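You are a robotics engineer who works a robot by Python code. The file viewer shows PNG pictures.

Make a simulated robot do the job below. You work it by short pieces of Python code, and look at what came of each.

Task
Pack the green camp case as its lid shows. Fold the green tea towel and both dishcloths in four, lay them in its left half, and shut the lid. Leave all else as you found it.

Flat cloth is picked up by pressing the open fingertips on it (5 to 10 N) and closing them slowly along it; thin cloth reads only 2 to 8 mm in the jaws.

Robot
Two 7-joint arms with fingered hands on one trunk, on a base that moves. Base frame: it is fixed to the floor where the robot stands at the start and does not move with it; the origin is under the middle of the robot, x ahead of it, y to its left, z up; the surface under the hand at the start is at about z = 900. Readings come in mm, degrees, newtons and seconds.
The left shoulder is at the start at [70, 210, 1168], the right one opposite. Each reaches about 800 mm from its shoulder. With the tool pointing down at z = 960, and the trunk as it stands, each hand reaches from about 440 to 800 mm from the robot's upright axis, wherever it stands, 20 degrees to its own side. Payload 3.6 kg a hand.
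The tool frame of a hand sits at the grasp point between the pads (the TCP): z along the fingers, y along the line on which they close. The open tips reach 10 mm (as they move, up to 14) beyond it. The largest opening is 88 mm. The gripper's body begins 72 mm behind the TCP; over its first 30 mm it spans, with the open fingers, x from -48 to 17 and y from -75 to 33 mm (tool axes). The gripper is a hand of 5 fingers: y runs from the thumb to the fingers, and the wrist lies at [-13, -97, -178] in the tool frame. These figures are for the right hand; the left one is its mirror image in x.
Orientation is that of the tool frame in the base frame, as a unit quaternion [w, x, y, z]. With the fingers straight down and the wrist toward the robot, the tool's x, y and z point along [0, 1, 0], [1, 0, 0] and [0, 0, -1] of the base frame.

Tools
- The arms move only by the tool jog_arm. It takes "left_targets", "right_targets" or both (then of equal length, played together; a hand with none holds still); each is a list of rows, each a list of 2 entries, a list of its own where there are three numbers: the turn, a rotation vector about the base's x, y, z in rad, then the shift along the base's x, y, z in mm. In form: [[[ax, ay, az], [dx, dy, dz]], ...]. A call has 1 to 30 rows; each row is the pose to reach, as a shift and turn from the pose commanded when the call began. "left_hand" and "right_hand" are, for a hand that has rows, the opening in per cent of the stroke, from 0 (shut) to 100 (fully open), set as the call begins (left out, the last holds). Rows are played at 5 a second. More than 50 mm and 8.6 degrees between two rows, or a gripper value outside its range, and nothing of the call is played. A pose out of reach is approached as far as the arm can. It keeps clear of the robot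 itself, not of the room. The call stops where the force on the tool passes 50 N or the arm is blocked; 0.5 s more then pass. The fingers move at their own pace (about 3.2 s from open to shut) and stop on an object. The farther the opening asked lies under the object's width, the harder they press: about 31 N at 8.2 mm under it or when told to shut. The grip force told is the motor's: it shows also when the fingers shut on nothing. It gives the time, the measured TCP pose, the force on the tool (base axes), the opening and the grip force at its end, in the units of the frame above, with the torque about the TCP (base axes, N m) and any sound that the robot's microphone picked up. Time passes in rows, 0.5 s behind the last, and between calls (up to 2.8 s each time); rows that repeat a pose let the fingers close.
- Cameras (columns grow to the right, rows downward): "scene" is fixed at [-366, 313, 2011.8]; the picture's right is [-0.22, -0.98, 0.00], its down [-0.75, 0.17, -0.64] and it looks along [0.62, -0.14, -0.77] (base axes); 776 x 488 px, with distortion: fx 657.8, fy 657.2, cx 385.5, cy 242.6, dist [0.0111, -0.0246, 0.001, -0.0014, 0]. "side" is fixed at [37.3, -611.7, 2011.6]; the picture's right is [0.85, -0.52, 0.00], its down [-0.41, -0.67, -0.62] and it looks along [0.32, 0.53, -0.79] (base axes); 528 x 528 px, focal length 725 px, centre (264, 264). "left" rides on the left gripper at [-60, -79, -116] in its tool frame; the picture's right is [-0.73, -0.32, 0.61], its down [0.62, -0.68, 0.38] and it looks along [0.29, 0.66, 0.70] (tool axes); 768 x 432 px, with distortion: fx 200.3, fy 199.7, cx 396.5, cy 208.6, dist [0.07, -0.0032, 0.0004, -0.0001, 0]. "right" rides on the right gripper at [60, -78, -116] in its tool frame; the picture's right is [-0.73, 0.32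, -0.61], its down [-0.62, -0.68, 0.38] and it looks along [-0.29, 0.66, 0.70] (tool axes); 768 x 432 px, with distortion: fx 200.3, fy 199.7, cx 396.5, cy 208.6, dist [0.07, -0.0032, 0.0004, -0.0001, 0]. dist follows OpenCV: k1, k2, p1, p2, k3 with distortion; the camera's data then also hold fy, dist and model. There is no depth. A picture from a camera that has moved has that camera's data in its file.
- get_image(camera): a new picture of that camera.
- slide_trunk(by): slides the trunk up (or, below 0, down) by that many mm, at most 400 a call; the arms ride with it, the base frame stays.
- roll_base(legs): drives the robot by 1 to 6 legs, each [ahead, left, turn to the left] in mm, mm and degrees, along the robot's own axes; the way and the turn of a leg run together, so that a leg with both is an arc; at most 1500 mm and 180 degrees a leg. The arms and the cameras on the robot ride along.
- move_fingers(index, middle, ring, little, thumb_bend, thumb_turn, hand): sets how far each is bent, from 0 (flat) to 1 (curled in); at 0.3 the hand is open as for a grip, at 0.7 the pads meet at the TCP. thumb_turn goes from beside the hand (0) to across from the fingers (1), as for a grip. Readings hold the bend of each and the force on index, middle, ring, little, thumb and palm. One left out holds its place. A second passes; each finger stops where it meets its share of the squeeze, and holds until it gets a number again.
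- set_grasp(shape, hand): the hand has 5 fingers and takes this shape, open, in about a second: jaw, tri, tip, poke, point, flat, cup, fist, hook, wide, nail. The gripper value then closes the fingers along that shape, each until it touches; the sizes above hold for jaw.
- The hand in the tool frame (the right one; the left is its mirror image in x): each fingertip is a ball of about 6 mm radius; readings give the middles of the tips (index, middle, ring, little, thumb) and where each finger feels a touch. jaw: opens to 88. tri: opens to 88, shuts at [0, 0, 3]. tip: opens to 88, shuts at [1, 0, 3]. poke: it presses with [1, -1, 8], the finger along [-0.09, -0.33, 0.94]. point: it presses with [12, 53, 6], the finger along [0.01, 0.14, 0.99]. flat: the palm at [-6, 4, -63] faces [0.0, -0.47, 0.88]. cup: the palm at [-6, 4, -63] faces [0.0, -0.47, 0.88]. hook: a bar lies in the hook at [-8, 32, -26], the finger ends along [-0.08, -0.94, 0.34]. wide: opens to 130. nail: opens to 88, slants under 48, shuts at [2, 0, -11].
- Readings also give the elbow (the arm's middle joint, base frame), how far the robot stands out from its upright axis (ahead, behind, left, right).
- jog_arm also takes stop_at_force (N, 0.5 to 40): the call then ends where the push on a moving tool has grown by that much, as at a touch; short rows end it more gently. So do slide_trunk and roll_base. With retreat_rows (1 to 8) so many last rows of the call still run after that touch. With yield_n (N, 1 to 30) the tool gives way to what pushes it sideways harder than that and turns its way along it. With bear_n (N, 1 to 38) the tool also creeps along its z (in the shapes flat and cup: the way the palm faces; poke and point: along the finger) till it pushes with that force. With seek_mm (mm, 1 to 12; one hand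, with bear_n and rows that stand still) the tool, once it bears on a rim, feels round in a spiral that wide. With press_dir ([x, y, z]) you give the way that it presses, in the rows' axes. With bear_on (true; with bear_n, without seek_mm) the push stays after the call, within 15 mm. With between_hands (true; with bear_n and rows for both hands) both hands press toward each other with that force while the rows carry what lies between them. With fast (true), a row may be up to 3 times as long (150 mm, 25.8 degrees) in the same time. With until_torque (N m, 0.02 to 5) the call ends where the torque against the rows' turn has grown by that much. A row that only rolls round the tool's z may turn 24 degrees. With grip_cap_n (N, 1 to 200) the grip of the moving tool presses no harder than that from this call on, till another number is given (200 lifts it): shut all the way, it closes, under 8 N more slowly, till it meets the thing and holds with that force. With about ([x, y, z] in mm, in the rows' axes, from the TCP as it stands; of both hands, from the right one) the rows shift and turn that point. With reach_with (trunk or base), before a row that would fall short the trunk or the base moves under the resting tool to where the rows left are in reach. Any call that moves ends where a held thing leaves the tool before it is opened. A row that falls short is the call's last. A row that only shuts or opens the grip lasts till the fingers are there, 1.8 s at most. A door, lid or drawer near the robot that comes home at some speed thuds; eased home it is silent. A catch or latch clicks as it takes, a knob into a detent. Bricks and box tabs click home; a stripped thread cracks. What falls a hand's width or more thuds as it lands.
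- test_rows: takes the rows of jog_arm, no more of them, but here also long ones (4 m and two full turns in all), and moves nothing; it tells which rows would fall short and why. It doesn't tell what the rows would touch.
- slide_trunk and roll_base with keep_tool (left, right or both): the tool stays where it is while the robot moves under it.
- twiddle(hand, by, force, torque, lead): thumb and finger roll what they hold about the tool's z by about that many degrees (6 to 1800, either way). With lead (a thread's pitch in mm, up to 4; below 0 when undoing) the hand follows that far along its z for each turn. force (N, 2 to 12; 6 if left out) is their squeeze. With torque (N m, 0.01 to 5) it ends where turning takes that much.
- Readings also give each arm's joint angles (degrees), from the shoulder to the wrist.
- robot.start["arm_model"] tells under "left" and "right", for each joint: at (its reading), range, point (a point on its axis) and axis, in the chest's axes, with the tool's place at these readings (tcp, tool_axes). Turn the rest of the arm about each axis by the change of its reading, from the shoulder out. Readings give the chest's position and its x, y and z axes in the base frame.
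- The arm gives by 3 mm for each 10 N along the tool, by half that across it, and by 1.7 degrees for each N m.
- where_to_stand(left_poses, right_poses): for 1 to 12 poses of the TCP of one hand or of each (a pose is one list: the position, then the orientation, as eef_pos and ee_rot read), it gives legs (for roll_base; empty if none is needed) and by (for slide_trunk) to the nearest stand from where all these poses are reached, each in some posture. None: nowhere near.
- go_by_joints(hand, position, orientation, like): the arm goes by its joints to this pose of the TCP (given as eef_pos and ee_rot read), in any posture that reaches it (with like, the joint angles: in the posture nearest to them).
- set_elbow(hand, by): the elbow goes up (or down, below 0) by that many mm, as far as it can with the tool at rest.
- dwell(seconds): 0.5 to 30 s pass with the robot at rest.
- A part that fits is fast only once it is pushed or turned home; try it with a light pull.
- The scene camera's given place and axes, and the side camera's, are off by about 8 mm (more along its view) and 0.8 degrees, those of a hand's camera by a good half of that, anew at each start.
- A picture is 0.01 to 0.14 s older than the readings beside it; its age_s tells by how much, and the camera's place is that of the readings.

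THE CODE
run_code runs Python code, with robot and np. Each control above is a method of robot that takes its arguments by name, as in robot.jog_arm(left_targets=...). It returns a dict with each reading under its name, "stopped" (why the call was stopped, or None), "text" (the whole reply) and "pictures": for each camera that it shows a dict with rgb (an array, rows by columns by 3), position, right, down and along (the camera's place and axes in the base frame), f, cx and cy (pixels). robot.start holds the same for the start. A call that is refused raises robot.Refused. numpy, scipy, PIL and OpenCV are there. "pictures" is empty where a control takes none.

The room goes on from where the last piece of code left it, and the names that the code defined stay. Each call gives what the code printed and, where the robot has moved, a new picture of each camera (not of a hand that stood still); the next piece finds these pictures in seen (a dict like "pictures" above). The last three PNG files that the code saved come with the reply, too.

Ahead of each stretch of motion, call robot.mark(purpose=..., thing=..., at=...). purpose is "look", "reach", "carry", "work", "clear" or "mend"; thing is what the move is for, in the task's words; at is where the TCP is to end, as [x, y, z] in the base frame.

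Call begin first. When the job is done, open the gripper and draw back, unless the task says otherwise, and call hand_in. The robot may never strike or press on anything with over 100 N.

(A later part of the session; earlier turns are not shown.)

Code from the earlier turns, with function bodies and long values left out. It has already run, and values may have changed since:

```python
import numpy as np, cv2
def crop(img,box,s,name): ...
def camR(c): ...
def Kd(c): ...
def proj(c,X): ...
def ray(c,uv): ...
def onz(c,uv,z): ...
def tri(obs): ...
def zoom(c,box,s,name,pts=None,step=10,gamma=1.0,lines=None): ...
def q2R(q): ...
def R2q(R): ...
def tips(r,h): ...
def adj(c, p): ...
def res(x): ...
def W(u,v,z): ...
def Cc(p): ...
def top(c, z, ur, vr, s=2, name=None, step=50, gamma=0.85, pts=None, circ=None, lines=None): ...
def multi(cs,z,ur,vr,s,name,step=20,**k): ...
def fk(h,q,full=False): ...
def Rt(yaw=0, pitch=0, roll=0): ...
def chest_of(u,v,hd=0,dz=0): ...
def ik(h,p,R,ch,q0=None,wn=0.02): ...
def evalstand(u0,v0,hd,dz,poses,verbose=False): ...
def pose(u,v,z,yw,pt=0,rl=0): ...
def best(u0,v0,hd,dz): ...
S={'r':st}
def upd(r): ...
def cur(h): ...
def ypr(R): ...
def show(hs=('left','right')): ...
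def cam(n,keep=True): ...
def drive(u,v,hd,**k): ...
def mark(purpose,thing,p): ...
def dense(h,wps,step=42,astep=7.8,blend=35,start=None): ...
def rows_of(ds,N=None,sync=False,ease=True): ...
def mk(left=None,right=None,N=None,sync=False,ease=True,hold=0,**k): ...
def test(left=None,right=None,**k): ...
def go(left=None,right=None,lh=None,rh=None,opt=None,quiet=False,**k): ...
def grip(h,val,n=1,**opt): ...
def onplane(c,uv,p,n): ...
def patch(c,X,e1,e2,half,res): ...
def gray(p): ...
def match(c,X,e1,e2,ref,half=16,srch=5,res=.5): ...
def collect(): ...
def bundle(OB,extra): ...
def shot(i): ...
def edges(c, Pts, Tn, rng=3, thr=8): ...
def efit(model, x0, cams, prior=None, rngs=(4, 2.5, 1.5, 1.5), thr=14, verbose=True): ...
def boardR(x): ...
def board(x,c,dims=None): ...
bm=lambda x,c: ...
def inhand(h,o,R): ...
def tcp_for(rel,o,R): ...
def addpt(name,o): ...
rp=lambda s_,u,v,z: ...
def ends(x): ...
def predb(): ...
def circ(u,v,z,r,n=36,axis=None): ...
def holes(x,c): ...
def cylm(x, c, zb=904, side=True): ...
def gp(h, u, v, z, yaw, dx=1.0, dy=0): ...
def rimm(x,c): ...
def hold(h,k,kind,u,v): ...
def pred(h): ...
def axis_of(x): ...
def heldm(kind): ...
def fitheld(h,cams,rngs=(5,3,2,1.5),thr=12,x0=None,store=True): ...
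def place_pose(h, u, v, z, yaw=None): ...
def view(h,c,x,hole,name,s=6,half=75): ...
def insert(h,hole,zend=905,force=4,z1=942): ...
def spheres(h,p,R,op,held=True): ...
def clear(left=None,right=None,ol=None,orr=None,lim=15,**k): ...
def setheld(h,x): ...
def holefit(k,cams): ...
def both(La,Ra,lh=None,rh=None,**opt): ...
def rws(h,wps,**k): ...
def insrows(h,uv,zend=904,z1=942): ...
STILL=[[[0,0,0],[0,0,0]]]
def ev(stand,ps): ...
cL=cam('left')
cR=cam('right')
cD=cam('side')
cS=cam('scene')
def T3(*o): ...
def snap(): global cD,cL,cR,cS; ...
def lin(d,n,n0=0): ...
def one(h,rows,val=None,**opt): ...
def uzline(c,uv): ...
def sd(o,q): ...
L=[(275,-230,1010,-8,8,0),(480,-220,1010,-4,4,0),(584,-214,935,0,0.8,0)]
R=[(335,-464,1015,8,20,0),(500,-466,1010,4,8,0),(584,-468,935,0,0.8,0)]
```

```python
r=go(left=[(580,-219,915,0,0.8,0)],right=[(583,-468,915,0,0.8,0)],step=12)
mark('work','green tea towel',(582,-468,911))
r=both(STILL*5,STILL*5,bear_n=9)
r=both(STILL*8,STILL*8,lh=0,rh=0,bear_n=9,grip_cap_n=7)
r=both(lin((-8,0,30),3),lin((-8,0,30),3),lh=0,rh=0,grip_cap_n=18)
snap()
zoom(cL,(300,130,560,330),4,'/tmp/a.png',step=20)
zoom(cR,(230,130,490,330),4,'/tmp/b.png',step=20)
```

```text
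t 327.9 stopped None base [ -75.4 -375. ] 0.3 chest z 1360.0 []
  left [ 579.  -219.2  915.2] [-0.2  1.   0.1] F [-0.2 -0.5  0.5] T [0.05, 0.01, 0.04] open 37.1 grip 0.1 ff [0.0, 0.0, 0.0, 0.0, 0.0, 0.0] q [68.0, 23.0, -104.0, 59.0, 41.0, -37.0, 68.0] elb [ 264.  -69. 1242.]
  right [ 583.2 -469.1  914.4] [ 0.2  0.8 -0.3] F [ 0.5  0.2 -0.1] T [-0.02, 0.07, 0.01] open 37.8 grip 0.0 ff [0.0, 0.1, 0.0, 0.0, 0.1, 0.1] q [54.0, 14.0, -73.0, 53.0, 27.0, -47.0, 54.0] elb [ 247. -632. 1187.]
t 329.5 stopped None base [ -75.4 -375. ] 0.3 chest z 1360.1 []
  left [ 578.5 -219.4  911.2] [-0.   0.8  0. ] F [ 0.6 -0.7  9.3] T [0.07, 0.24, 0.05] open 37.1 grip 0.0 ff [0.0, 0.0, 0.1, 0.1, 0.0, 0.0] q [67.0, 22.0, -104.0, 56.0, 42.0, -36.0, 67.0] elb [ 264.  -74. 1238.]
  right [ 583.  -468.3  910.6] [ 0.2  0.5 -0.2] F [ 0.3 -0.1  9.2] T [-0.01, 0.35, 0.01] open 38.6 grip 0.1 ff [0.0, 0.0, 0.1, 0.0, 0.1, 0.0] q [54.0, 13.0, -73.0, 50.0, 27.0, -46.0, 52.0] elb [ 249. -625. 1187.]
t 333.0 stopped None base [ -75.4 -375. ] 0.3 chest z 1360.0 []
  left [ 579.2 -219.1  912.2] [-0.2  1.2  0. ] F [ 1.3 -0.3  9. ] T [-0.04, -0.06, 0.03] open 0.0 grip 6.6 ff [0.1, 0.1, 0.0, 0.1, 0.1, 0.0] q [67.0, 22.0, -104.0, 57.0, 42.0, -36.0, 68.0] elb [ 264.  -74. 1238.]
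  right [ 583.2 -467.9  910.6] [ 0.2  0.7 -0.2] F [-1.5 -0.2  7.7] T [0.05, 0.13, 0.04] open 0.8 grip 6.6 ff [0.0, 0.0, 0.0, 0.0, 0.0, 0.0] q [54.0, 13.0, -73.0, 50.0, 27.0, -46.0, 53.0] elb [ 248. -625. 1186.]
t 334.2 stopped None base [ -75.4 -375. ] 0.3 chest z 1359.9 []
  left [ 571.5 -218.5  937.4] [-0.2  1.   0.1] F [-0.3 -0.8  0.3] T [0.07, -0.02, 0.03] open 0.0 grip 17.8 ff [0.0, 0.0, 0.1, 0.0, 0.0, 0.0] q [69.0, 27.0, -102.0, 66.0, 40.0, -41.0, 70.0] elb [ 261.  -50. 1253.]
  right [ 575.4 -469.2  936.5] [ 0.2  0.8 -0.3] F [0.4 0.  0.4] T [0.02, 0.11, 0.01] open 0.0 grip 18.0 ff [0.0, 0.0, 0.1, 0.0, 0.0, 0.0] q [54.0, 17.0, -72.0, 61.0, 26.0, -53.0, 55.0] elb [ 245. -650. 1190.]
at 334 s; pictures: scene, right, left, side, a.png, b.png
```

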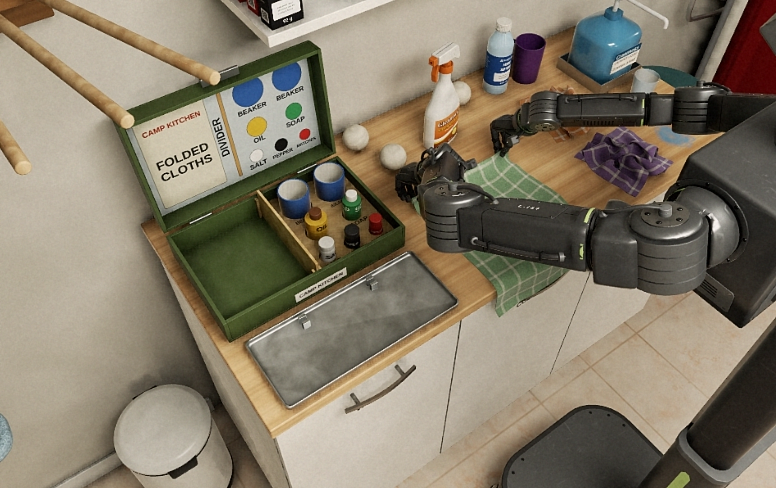

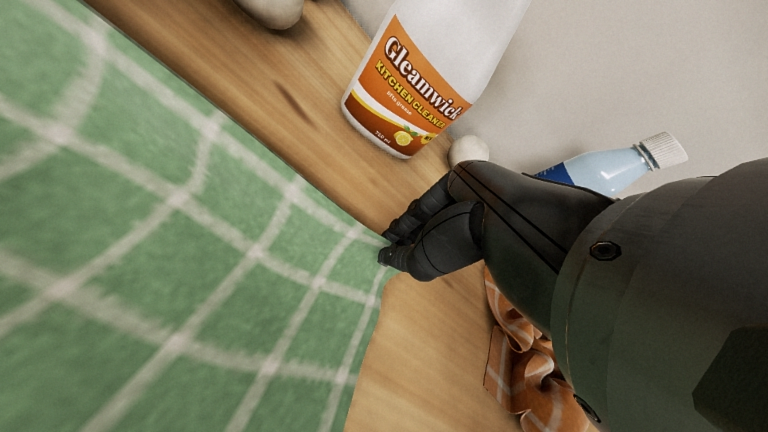

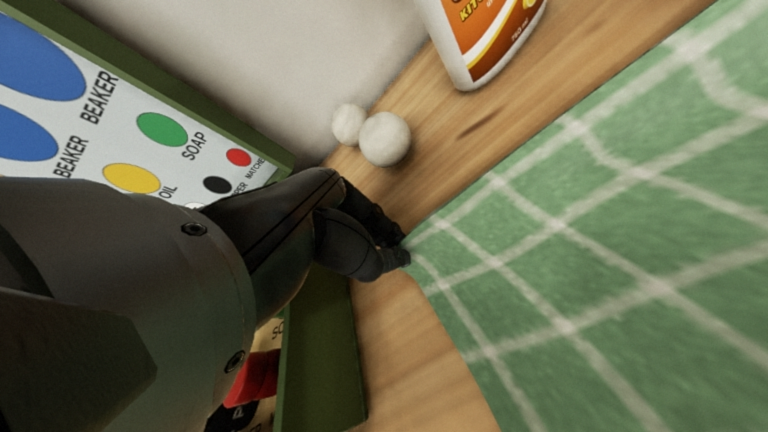

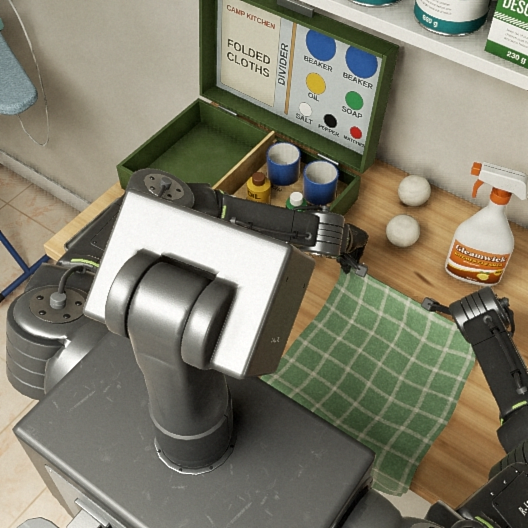

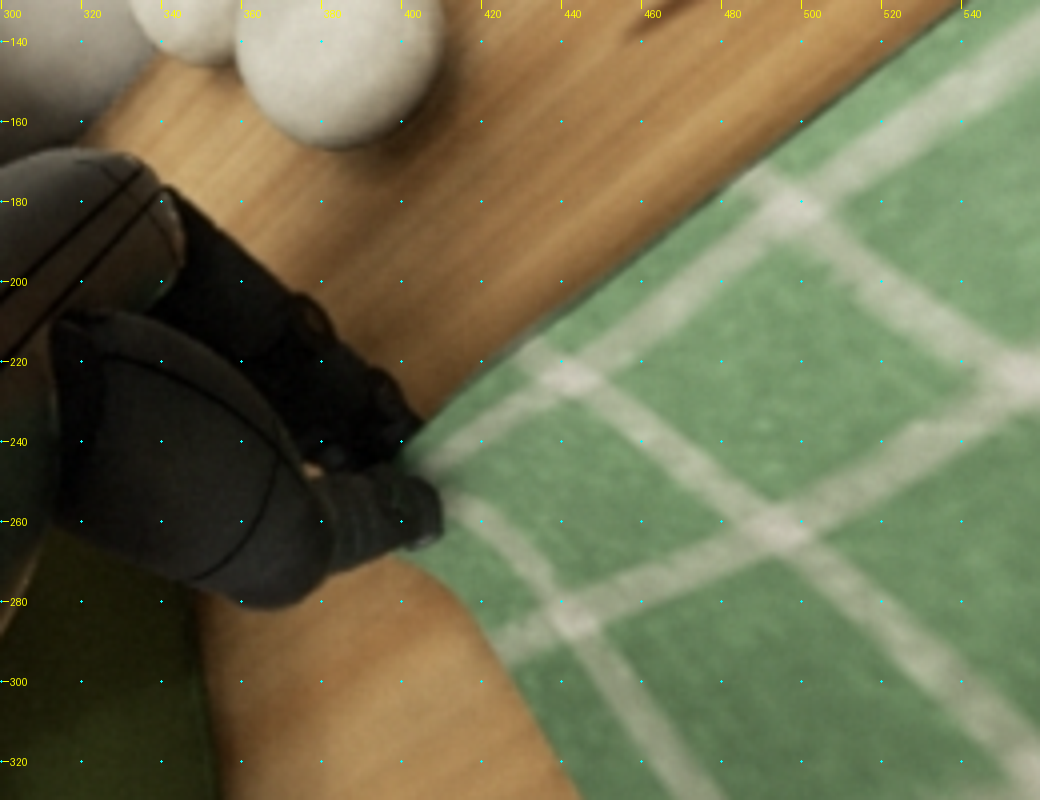

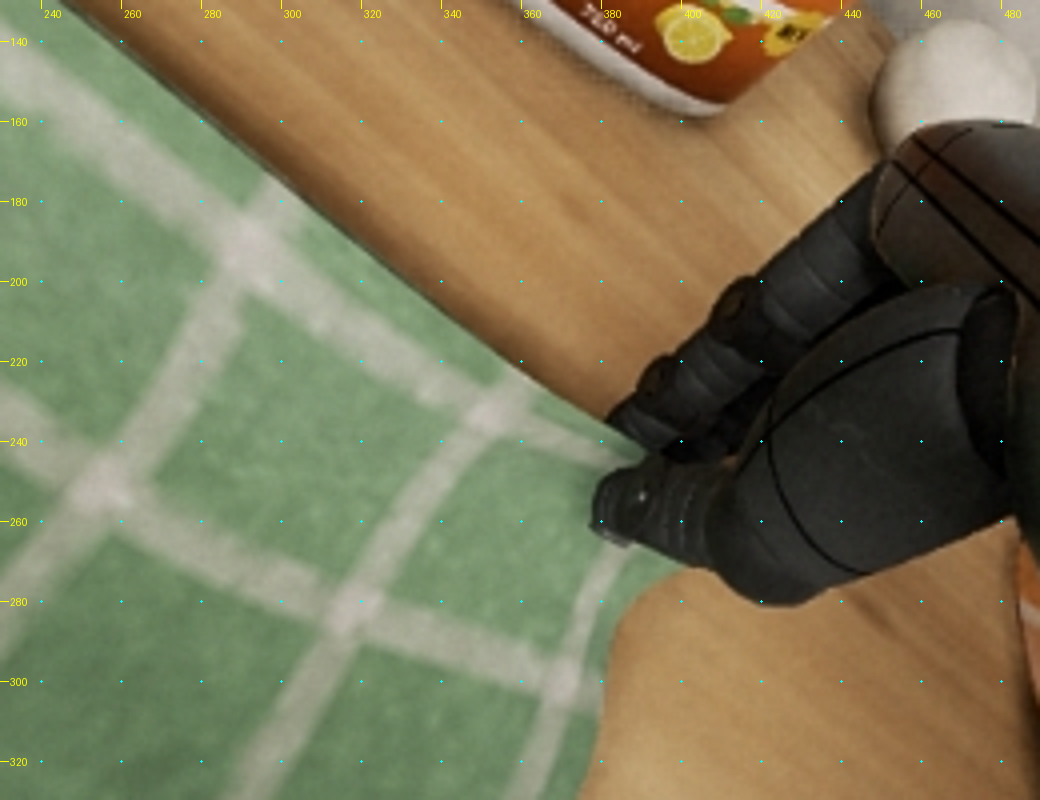

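```python
mark('work','green tea towel',(530,-480,1100))
L=[(530,-228,1100,-4,10,0)]
R=[(530,-480,1100,4,10,0)]
clear(L,R,step=22)
r=go(left=L,right=R,step=22)
snap()
multi([cS,cD],904,(200,700),(-620,-120),1.3,'/tmp/top.png',50)
```

```text
10 rows; hands apart 86 {}
every row is in reach
t 336.8 stopped None base [ -75.4 -375. ] 0.3 chest z 1360.2 []
  left [ 529.3 -228.5 1099.6] [-3.6  9.6 -0. ] F [ 0.2 -1.9 -1.1] T [0.13, -0.06, 0.1] open 0.0 grip 17.9 ff [0.0, 0.0, 0.0, 0.1, 0.0, 0.1] q [83.0, 43.0, -99.0, 103.0, 36.0, -58.0, 75.0] elb [ 237.   25. 1325.]
  right [ 529.8 -479.3 1099.8] [3.9 9.9 0.2] F [-0.4  0.5 -0.5] T [0.03, -0.05, -0.03] open 0.0 grip 17.7 ff [0.0, 0.0, 0.0, 0.0, 0.1, 0.0] q [58.0, 35.0, -67.0, 101.0, 26.0, -72.0, 59.0] elb [ 231. -738. 1230.]
at 337 s; pictures: scene, right, left, side, top.png
```

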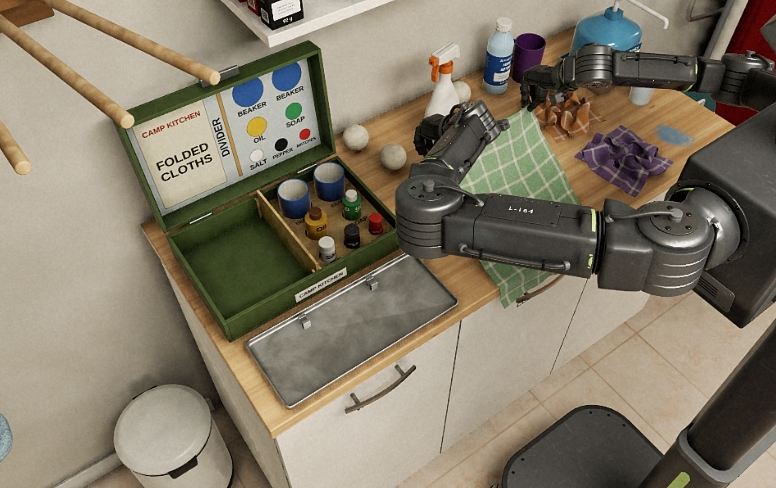

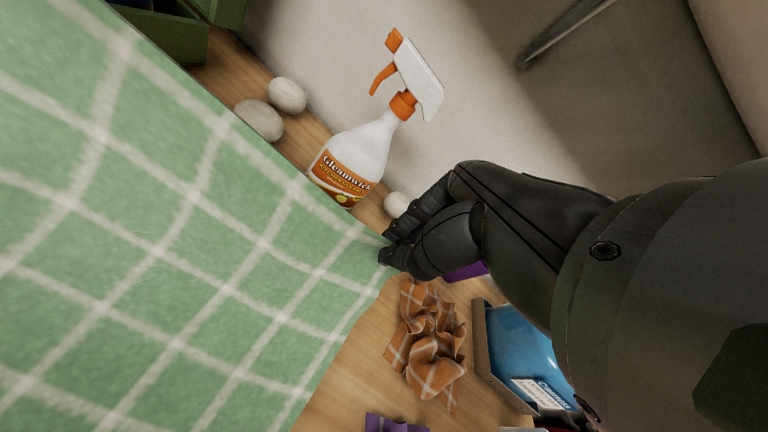

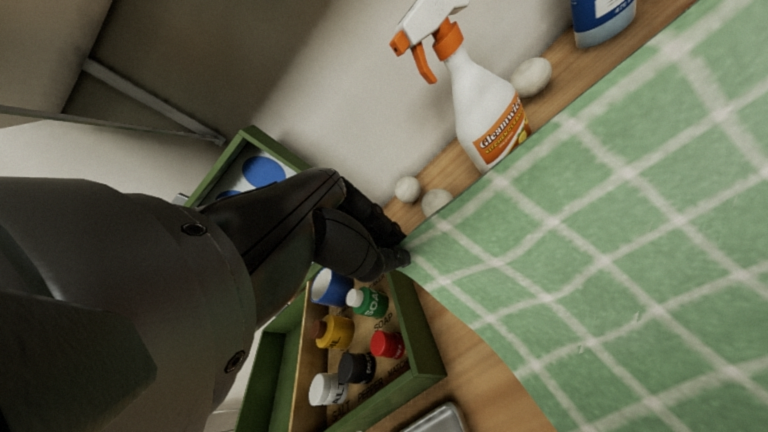

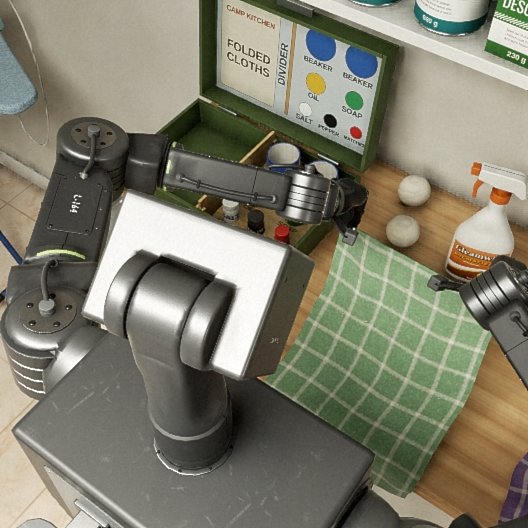

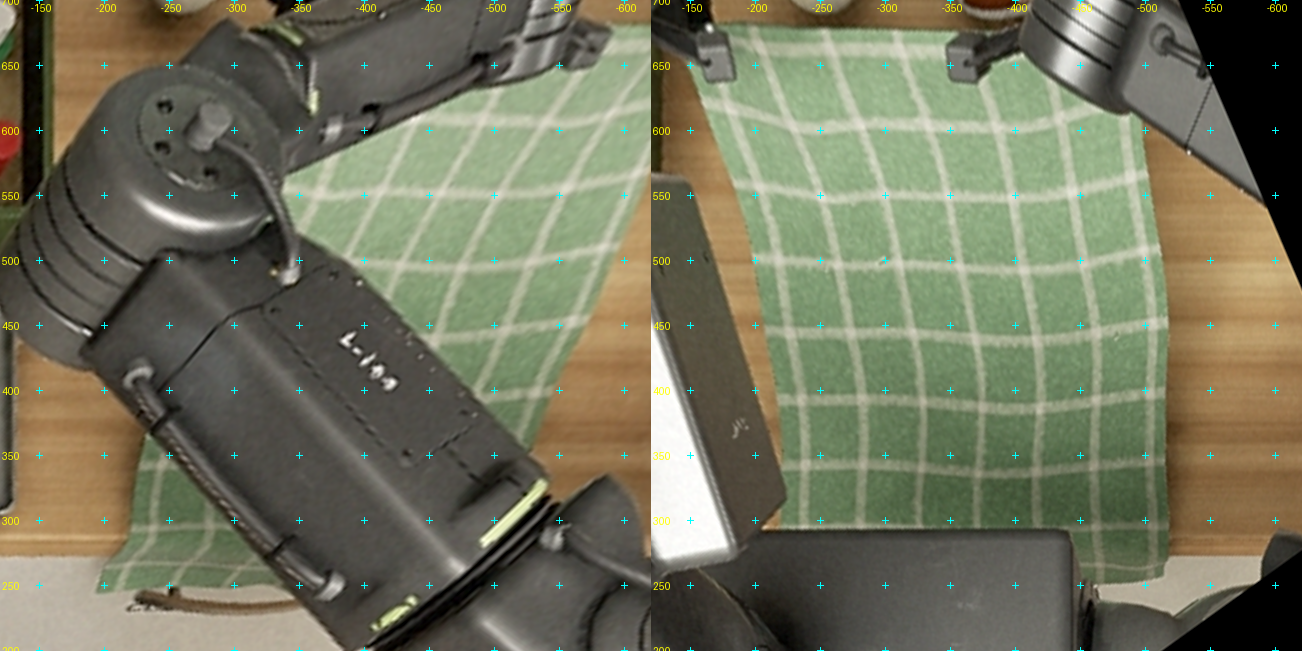

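```python
mark('work','green tea towel',(555,-485,1138))
r=go(left=[(555,-233,1138,-4,12,0)],right=[(555,-485,1138,4,12,0)],step=16,hold=1)
snap()
multi([cS,cD],904,(200,700),(-620,-120),1.3,'/tmp/top.png',50)
```

```text
t 338.7 stopped None base [ -75.4 -375. ] 0.3 chest z 1360.2 []
  left [ 554.8 -232.9 1137.8] [-4.  12.5  0.1] F [-0.6 -1.8 -1. ] T [0.09, -0.12, 0.07] open 0.0 grip 17.7 ff [0.0, 0.1, 0.0, 0.1, 0.1, 0.0] q [86.0, 42.0, -96.0, 100.0, 38.0, -58.0, 72.0] elb [ 243.   18. 1338.]
  right [ 554.7 -484.9 1138.1] [ 3.9 12.2  0.1] F [-0.3  0.9 -0.7] T [0.02, -0.06, -0.03] open 0.0 grip 18.2 ff [0.0, 0.0, 0.0, 0.1, 0.0, 0.1] q [63.0, 34.0, -66.0, 98.0, 29.0, -71.0, 57.0] elb [ 242. -735. 1250.]
at 339 s; pictures: scene, right, left, side, top.png
```

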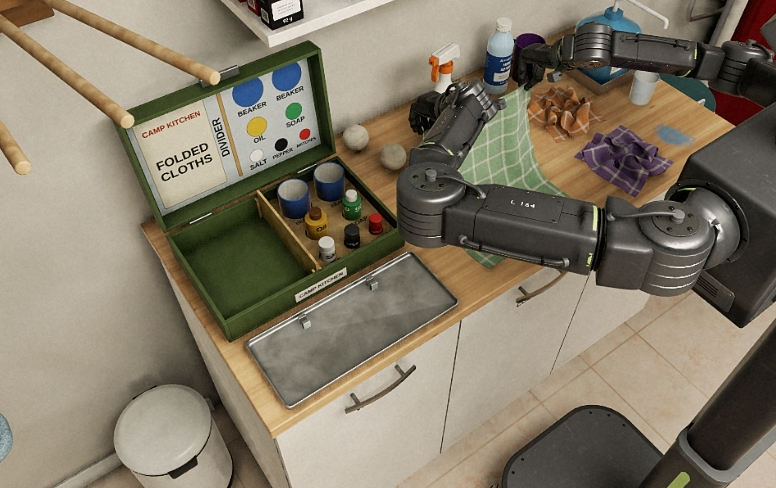

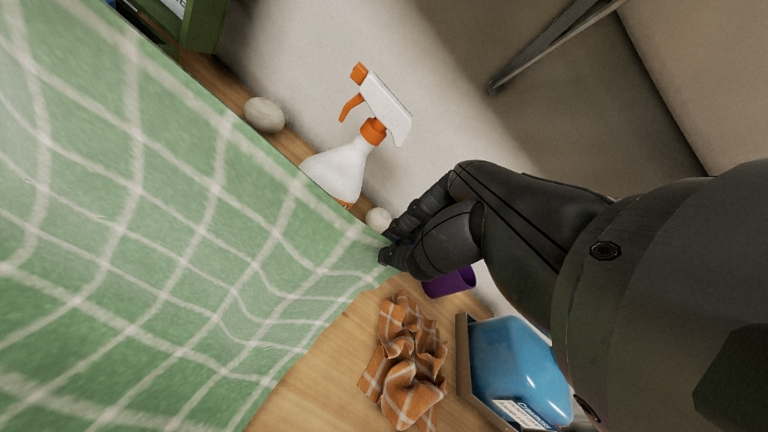

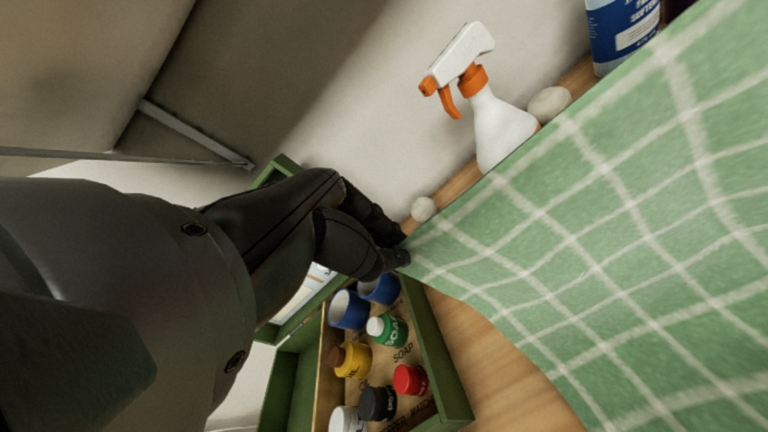

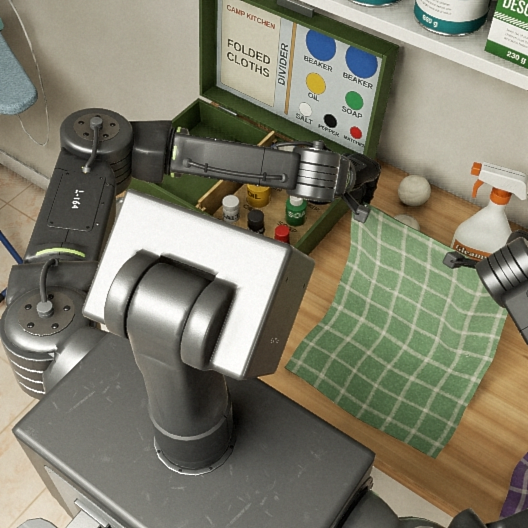

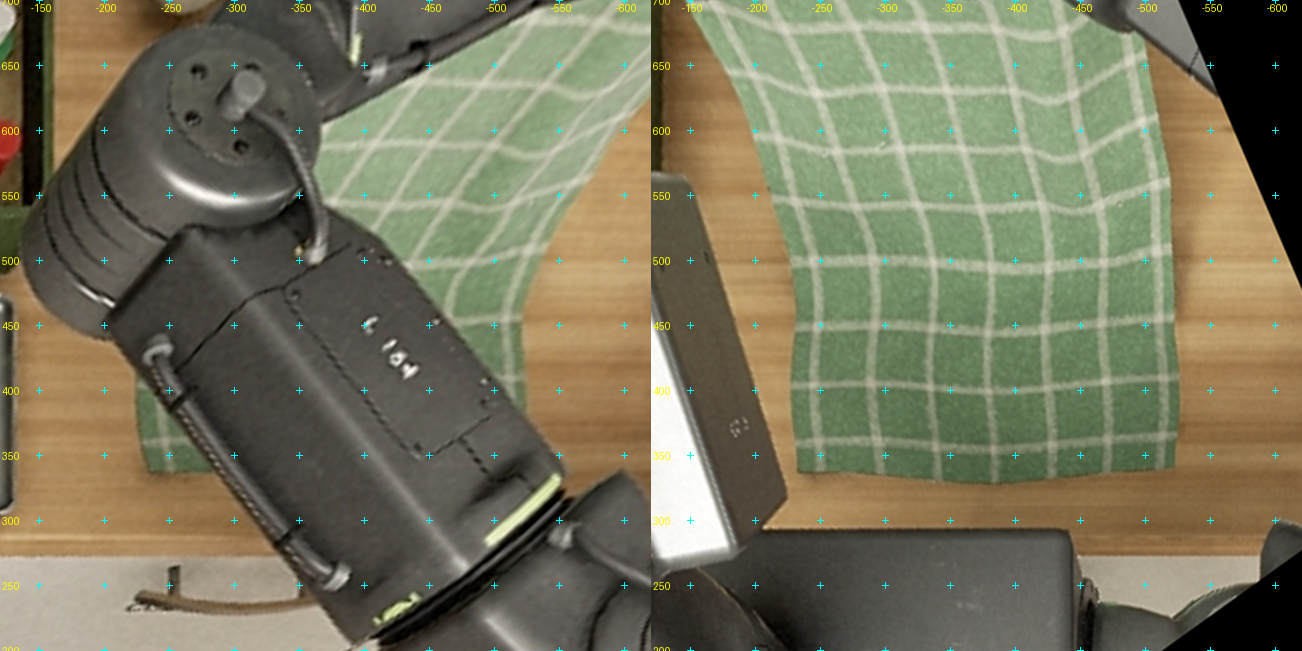

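```python
mark('work','green tea towel',(385,-503,955))
L=[(490,-245,1085,-4,14,0),(425,-251,1015,-4,16,0),(385,-251,955,-4,18,0)]
R=[(490,-497,1085,4,14,0),(425,-503,1015,4,16,0),(385,-503,955,4,18,0)]
clear(L,R,step=22,sync=True)
r=go(left=L,right=R,step=22,sync=True)
snap()
multi([cS,cD],904,(250,650),(-600,-150),1.5,'/tmp/top.png',50)
multi([cL,cR],904,(280,480),(-560,-200),2,'/tmp/b.png',20)
```

```text
13 rows; hands apart 103 {}
every row is in reach
t 343.3 stopped None base [ -75.4 -375. ] 0.3 chest z 1360.6 []
  left [ 386.1 -251.3  955.1] [-4.1 17.8  0.1] F [-0.6 -1.6 -0.6] T [0.08, -0.11, 0.11] open 0.0 grip 17.7 ff [0.1, 0.0, 0.0, 0.0, 0.1, 0.0] q [57.0, 44.0, -108.0, 116.0, -11.0, -70.0, 104.0] elb [ 191.   31. 1224.]
  right [ 385.1 -503.5  954.9] [ 3.7 17.9 -0.1] F [-0.2  0.5  0.3] T [0.04, 0.02, 0.01] open 0.0 grip 18.5 ff [0.0, 0.1, 0.0, 0.0, 0.0, 0.1] q [31.0, 46.0, -76.0, 117.0, -15.0, -66.0, 84.0] elb [ 122. -786. 1163.]
at 343 s; pictures: scene, right, left, side, top.png, b.png
```

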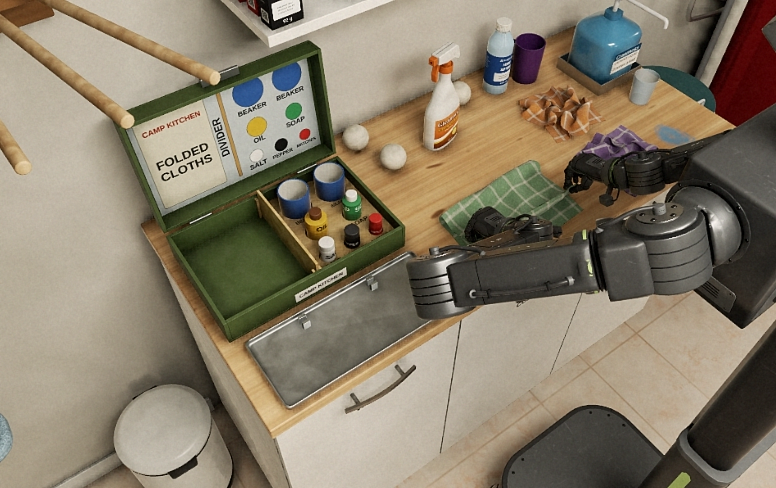

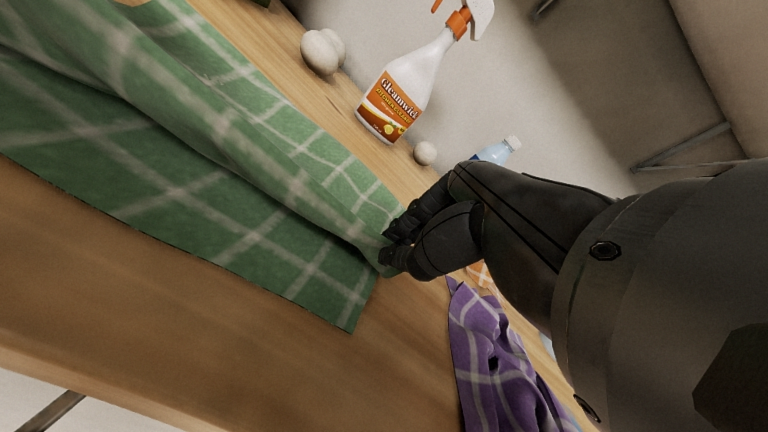

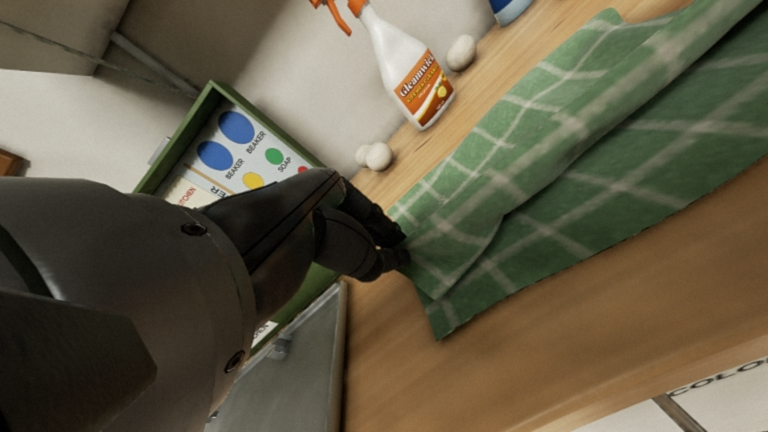

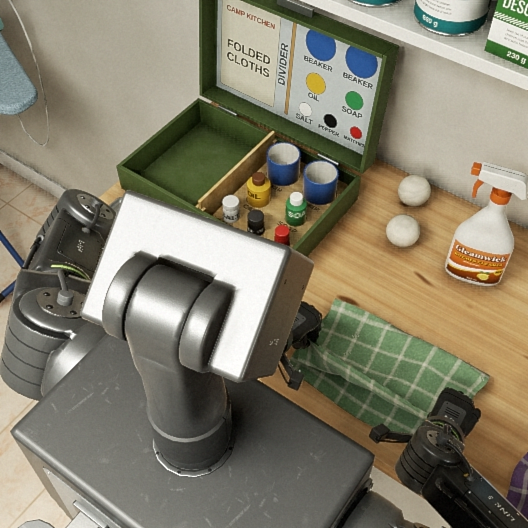

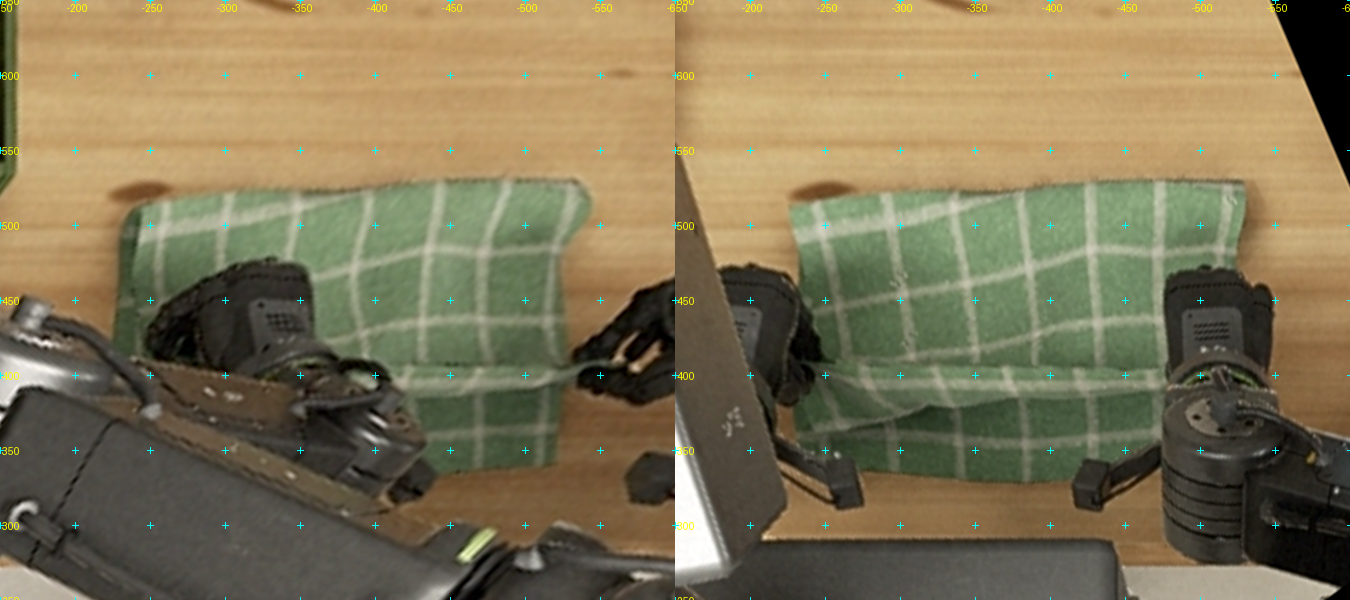

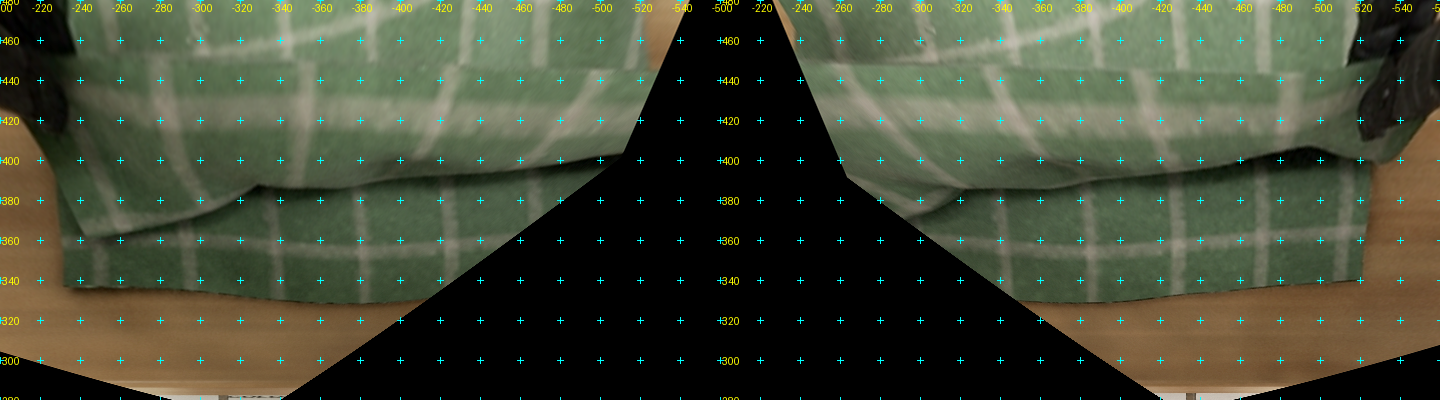

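```python
mark('mend','green tea towel',(565,-503,1083))
L=[(440,-251,1040,-4,18,0),(510,-251,1085,-4,16,0),(566,-251,1083,-4,16,0)]
R=[(440,-503,1040,4,18,0),(510,-503,1085,4,16,0),(566,-503,1083,4,16,0)]
clear(L,R,step=26,sync=True)
r=go(left=L,right=R,step=26,sync=True)
snap()
multi([cS,cD],904,(250,750),(-600,-150),1.5,'/tmp/top.png',50)
```

```text
11 rows; hands apart 104 {}
every row is in reach
t 346.2 stopped None base [ -75.4 -375. ] 0.3 chest z 1360.3 []
  left [ 566.  -251.4 1083.4] [-4.  16.2 -0.3] F [-0.5 -1.7 -1.2] T [0.08, -0.15, 0.14] open 0.0 grip 17.5 ff [0.0, 0.1, 0.1, 0.0, 0.0, 0.0] q [79.0, 37.0, -99.0, 94.0, 25.0, -53.0, 81.0] elb [ 252.   -2. 1307.]
  right [ 565.5 -503.  1083.1] [ 4.2 15.8 -0.3] F [-1.   0.8  0.1] T [-0.02, -0.08, -0.05] open 0.0 grip 17.4 ff [0.0, 0.0, 0.1, 0.1, 0.0, 0.1] q [58.0, 36.0, -69.0, 95.0, 20.0, -61.0, 60.0] elb [ 225. -744. 1228.]
at 347 s; pictures: scene, right, left, side, top.png
```

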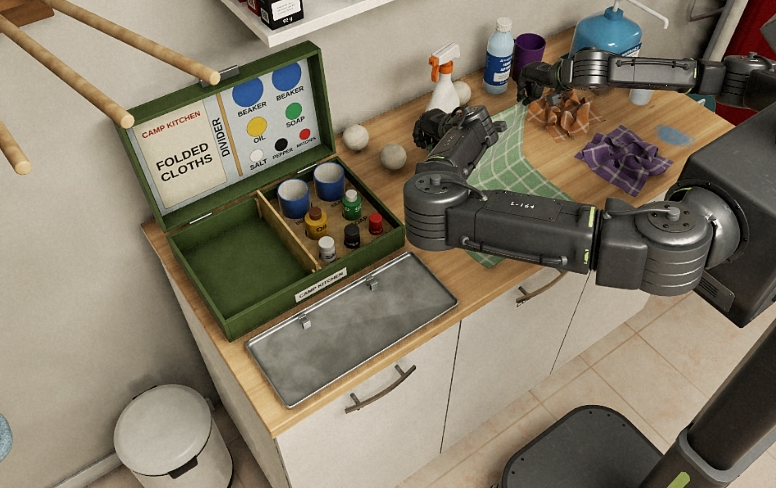

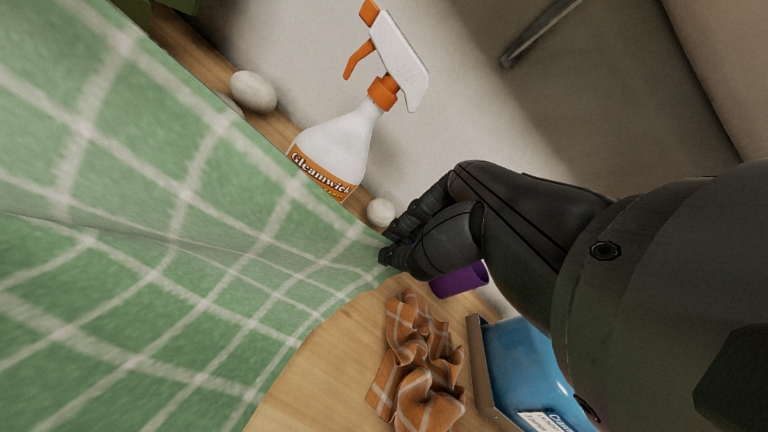

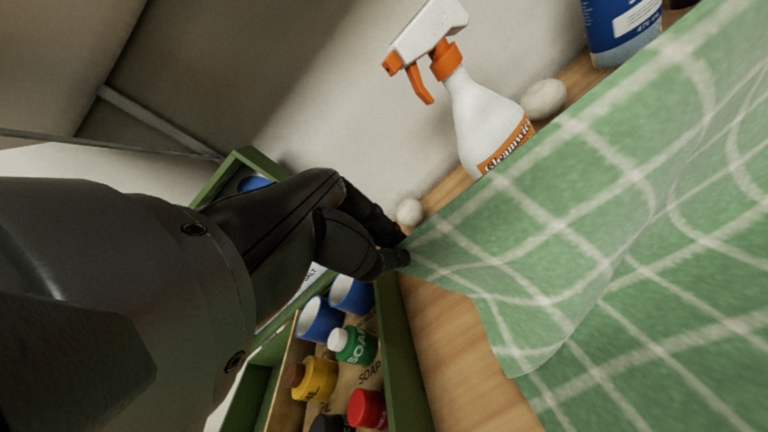

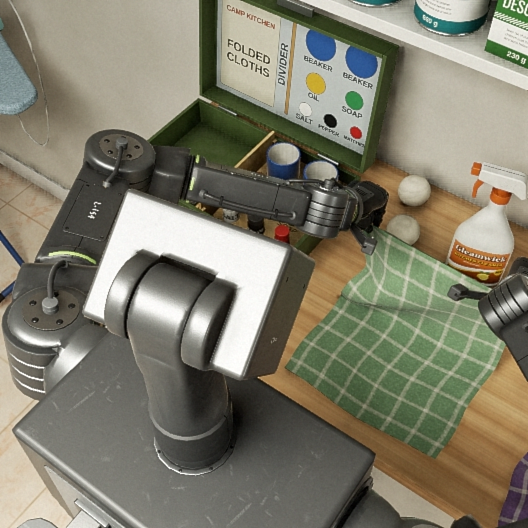

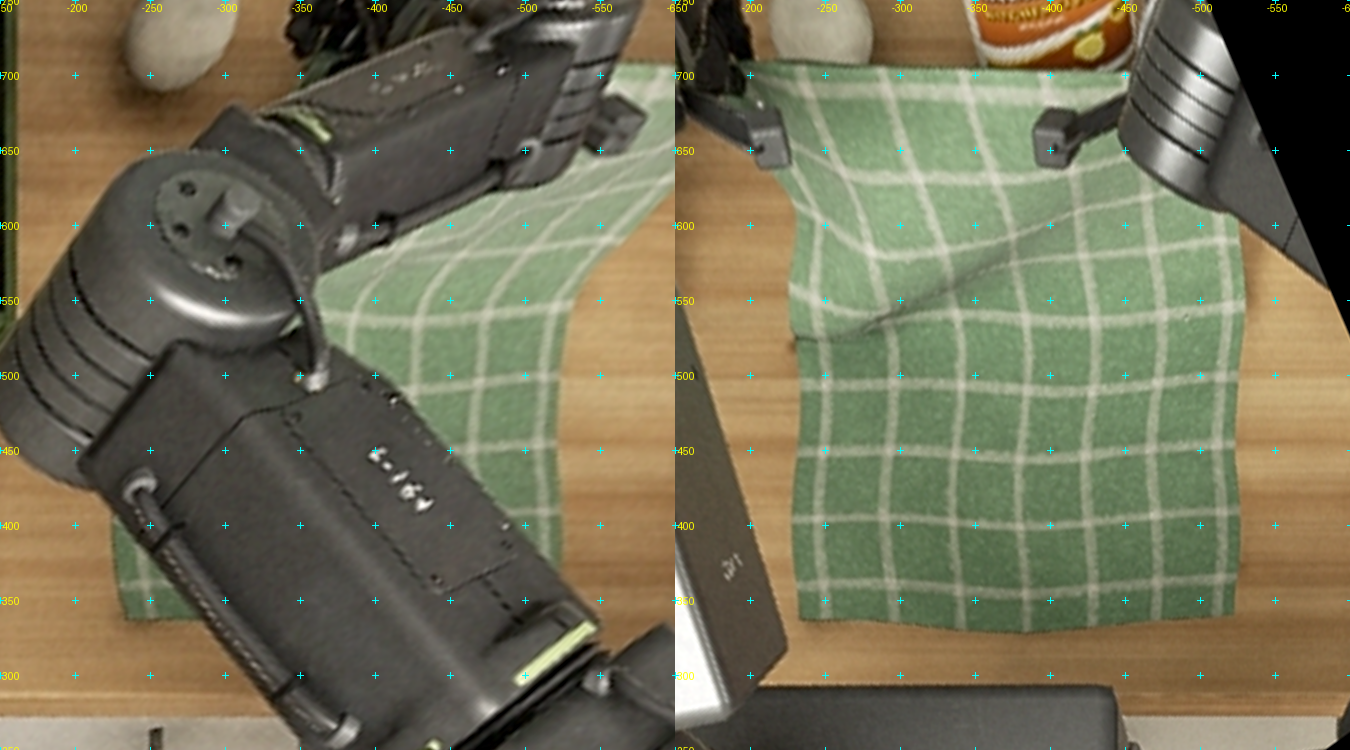

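```python
r=go(left=[(592,-249,1093,-4,16,0)],right=[(578,-503,1086,4,16,0)],step=14)
snap()
multi([cD],904,(250,750),(-600,-150),1.5,'/tmp/top.png',50)
```

```text
t 348.4 stopped None base [ -75.4 -375. ] 0.3 chest z 1360.3 []
  left [ 592.4 -248.4 1092.8] [-4.1 15.6  0. ] F [-0.8 -2.4 -1.1] T [0.07, -0.16, 0.12] open 0.0 grip 18.1 ff [0.1, 0.0, 0.1, 0.1, 0.0, 0.0] q [81.0, 35.0, -98.0, 88.0, 30.0, -50.0, 76.0] elb [ 260.  -14. 1312.]
  right [ 578.4 -502.6 1085.7] [ 4.  16.   0.1] F [-0.6  0.8  0. ] T [0.06, -0.08, 0.0] open 0.0 grip 17.9 ff [0.0, 0.0, 0.0, 0.1, 0.0, 0.0] q [58.0, 35.0, -68.0, 92.0, 21.0, -59.0, 59.0] elb [ 230. -737. 1229.]
at 348 s; pictures: scene, right, left, side, top.png
```

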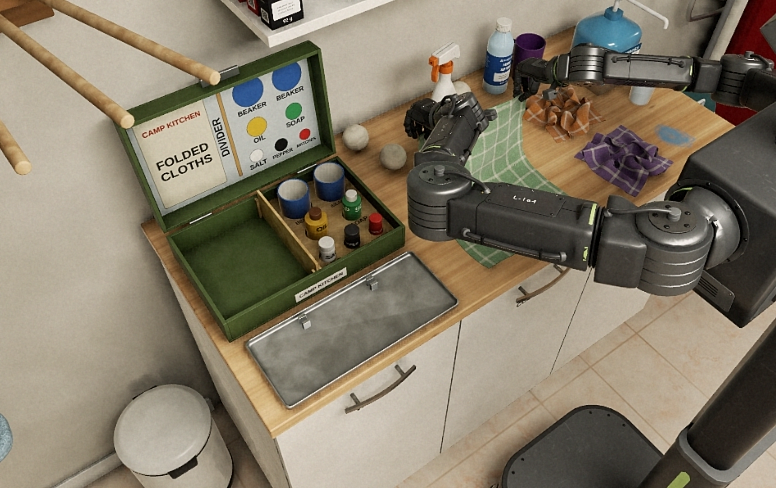

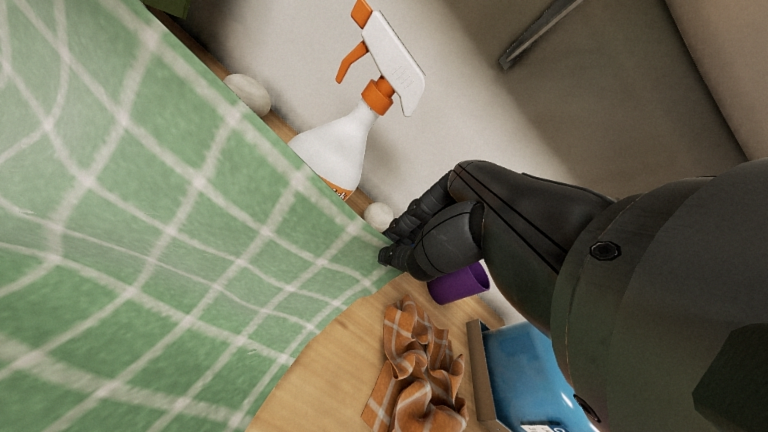

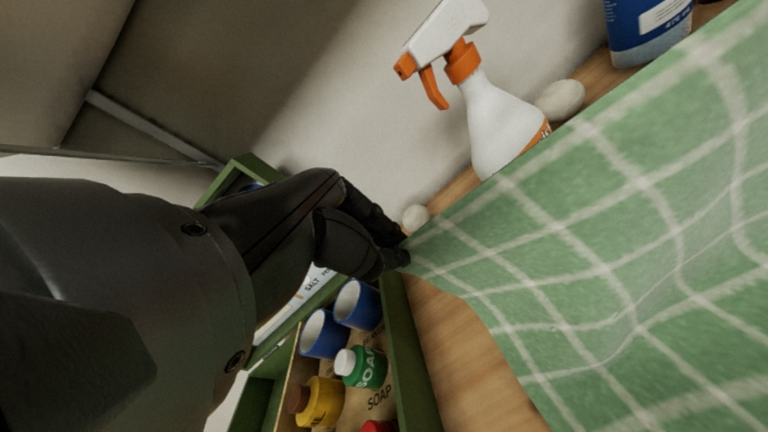

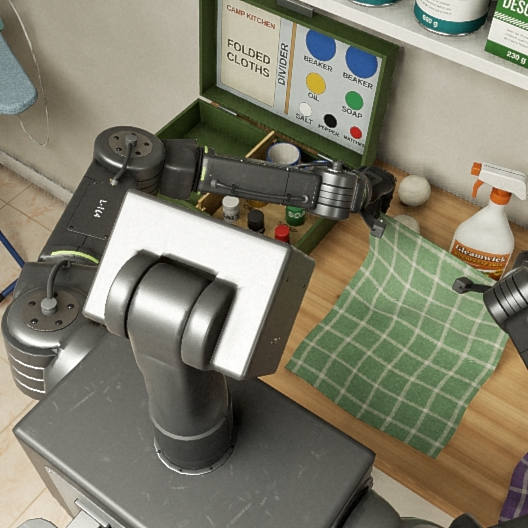

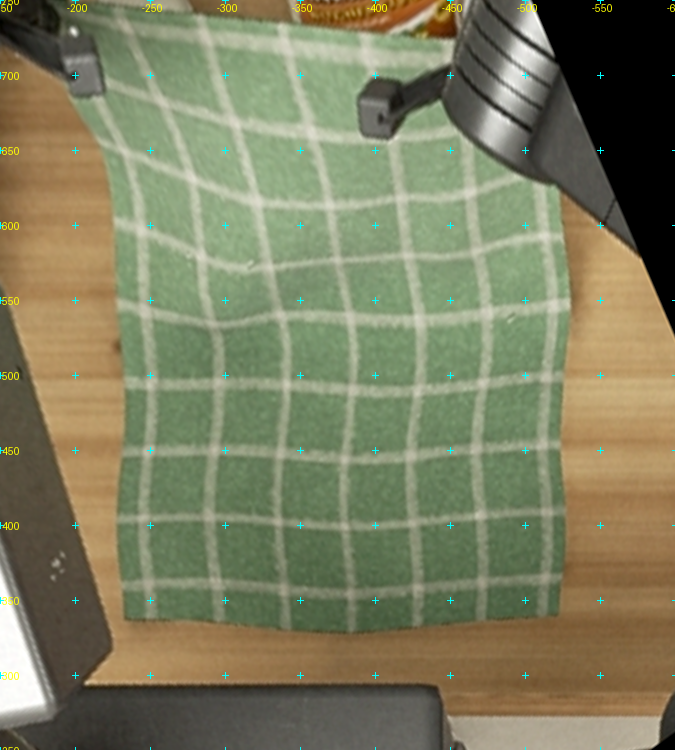

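```python
mark('work','green tea towel',(380,-503,948))
L=[(578,-250,1066,-4,24,0),(535,-250,1053,-4,28,0),(478,-250,1026,-6,32,0),(420,-250,985,-8,33,0),(380,-250,948,-8,33,0)]
R=[(574,-503,1068,4,24,0),(535,-503,1055,4,28,0),(478,-503,1028,6,32,0),(420,-503,987,8,33,0),(380,-503,948,8,33,0)]
clear(L,R,step=22,sync=True)
```

```text
14 rows; hands apart 107 {}
every row is in reach
at 348 s; pictures: scene, side
```

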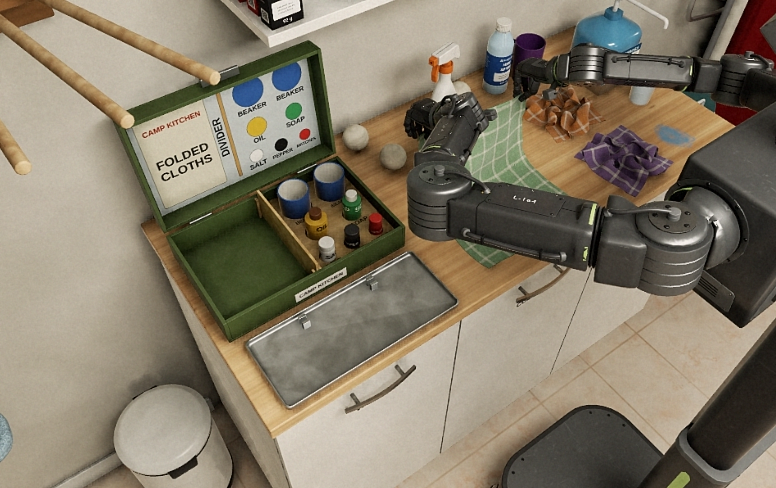

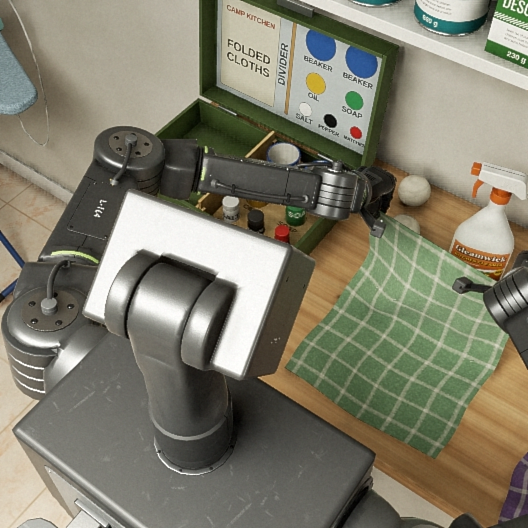

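```python
r=go(left=L,right=R,step=22,sync=True)
snap()
multi([cS,cD],904,(250,650),(-600,-150),1.5,'/tmp/top.png',50)
multi([cL,cR],904,(280,480),(-560,-200),2,'/tmp/b.png',20)
```

```text
t 351.7 stopped None base [ -75.4 -375. ] 0.3 chest z 1360.5 []
  left [ 379.3 -249.9  948.2] [-7.8 33.4  0.2] F [-0.6 -2.7 -1.8] T [0.1, -0.24, 0.27] open 0.0 grip 18.5 ff [0.0, 0.1, 0.0, 0.0, 0.0, 0.0] q [48.0, 45.0, -108.0, 112.0, -39.0, -71.0, 112.0] elb [ 163.   34. 1195.]
  right [ 379.4 -503.3  948.2] [ 7.7 33.   0.4] F [-0.7  0.3  0.2] T [0.06, -0.03, 0.01] open 0.0 grip 17.6 ff [0.1, 0.0, 0.0, 0.1, 0.1, 0.0] q [19.0, 46.0, -73.0, 113.0, -44.0, -56.0, 96.0] elb [  82. -788. 1145.]
at 352 s; pictures: scene, right, left, side, top.png, b.png
```

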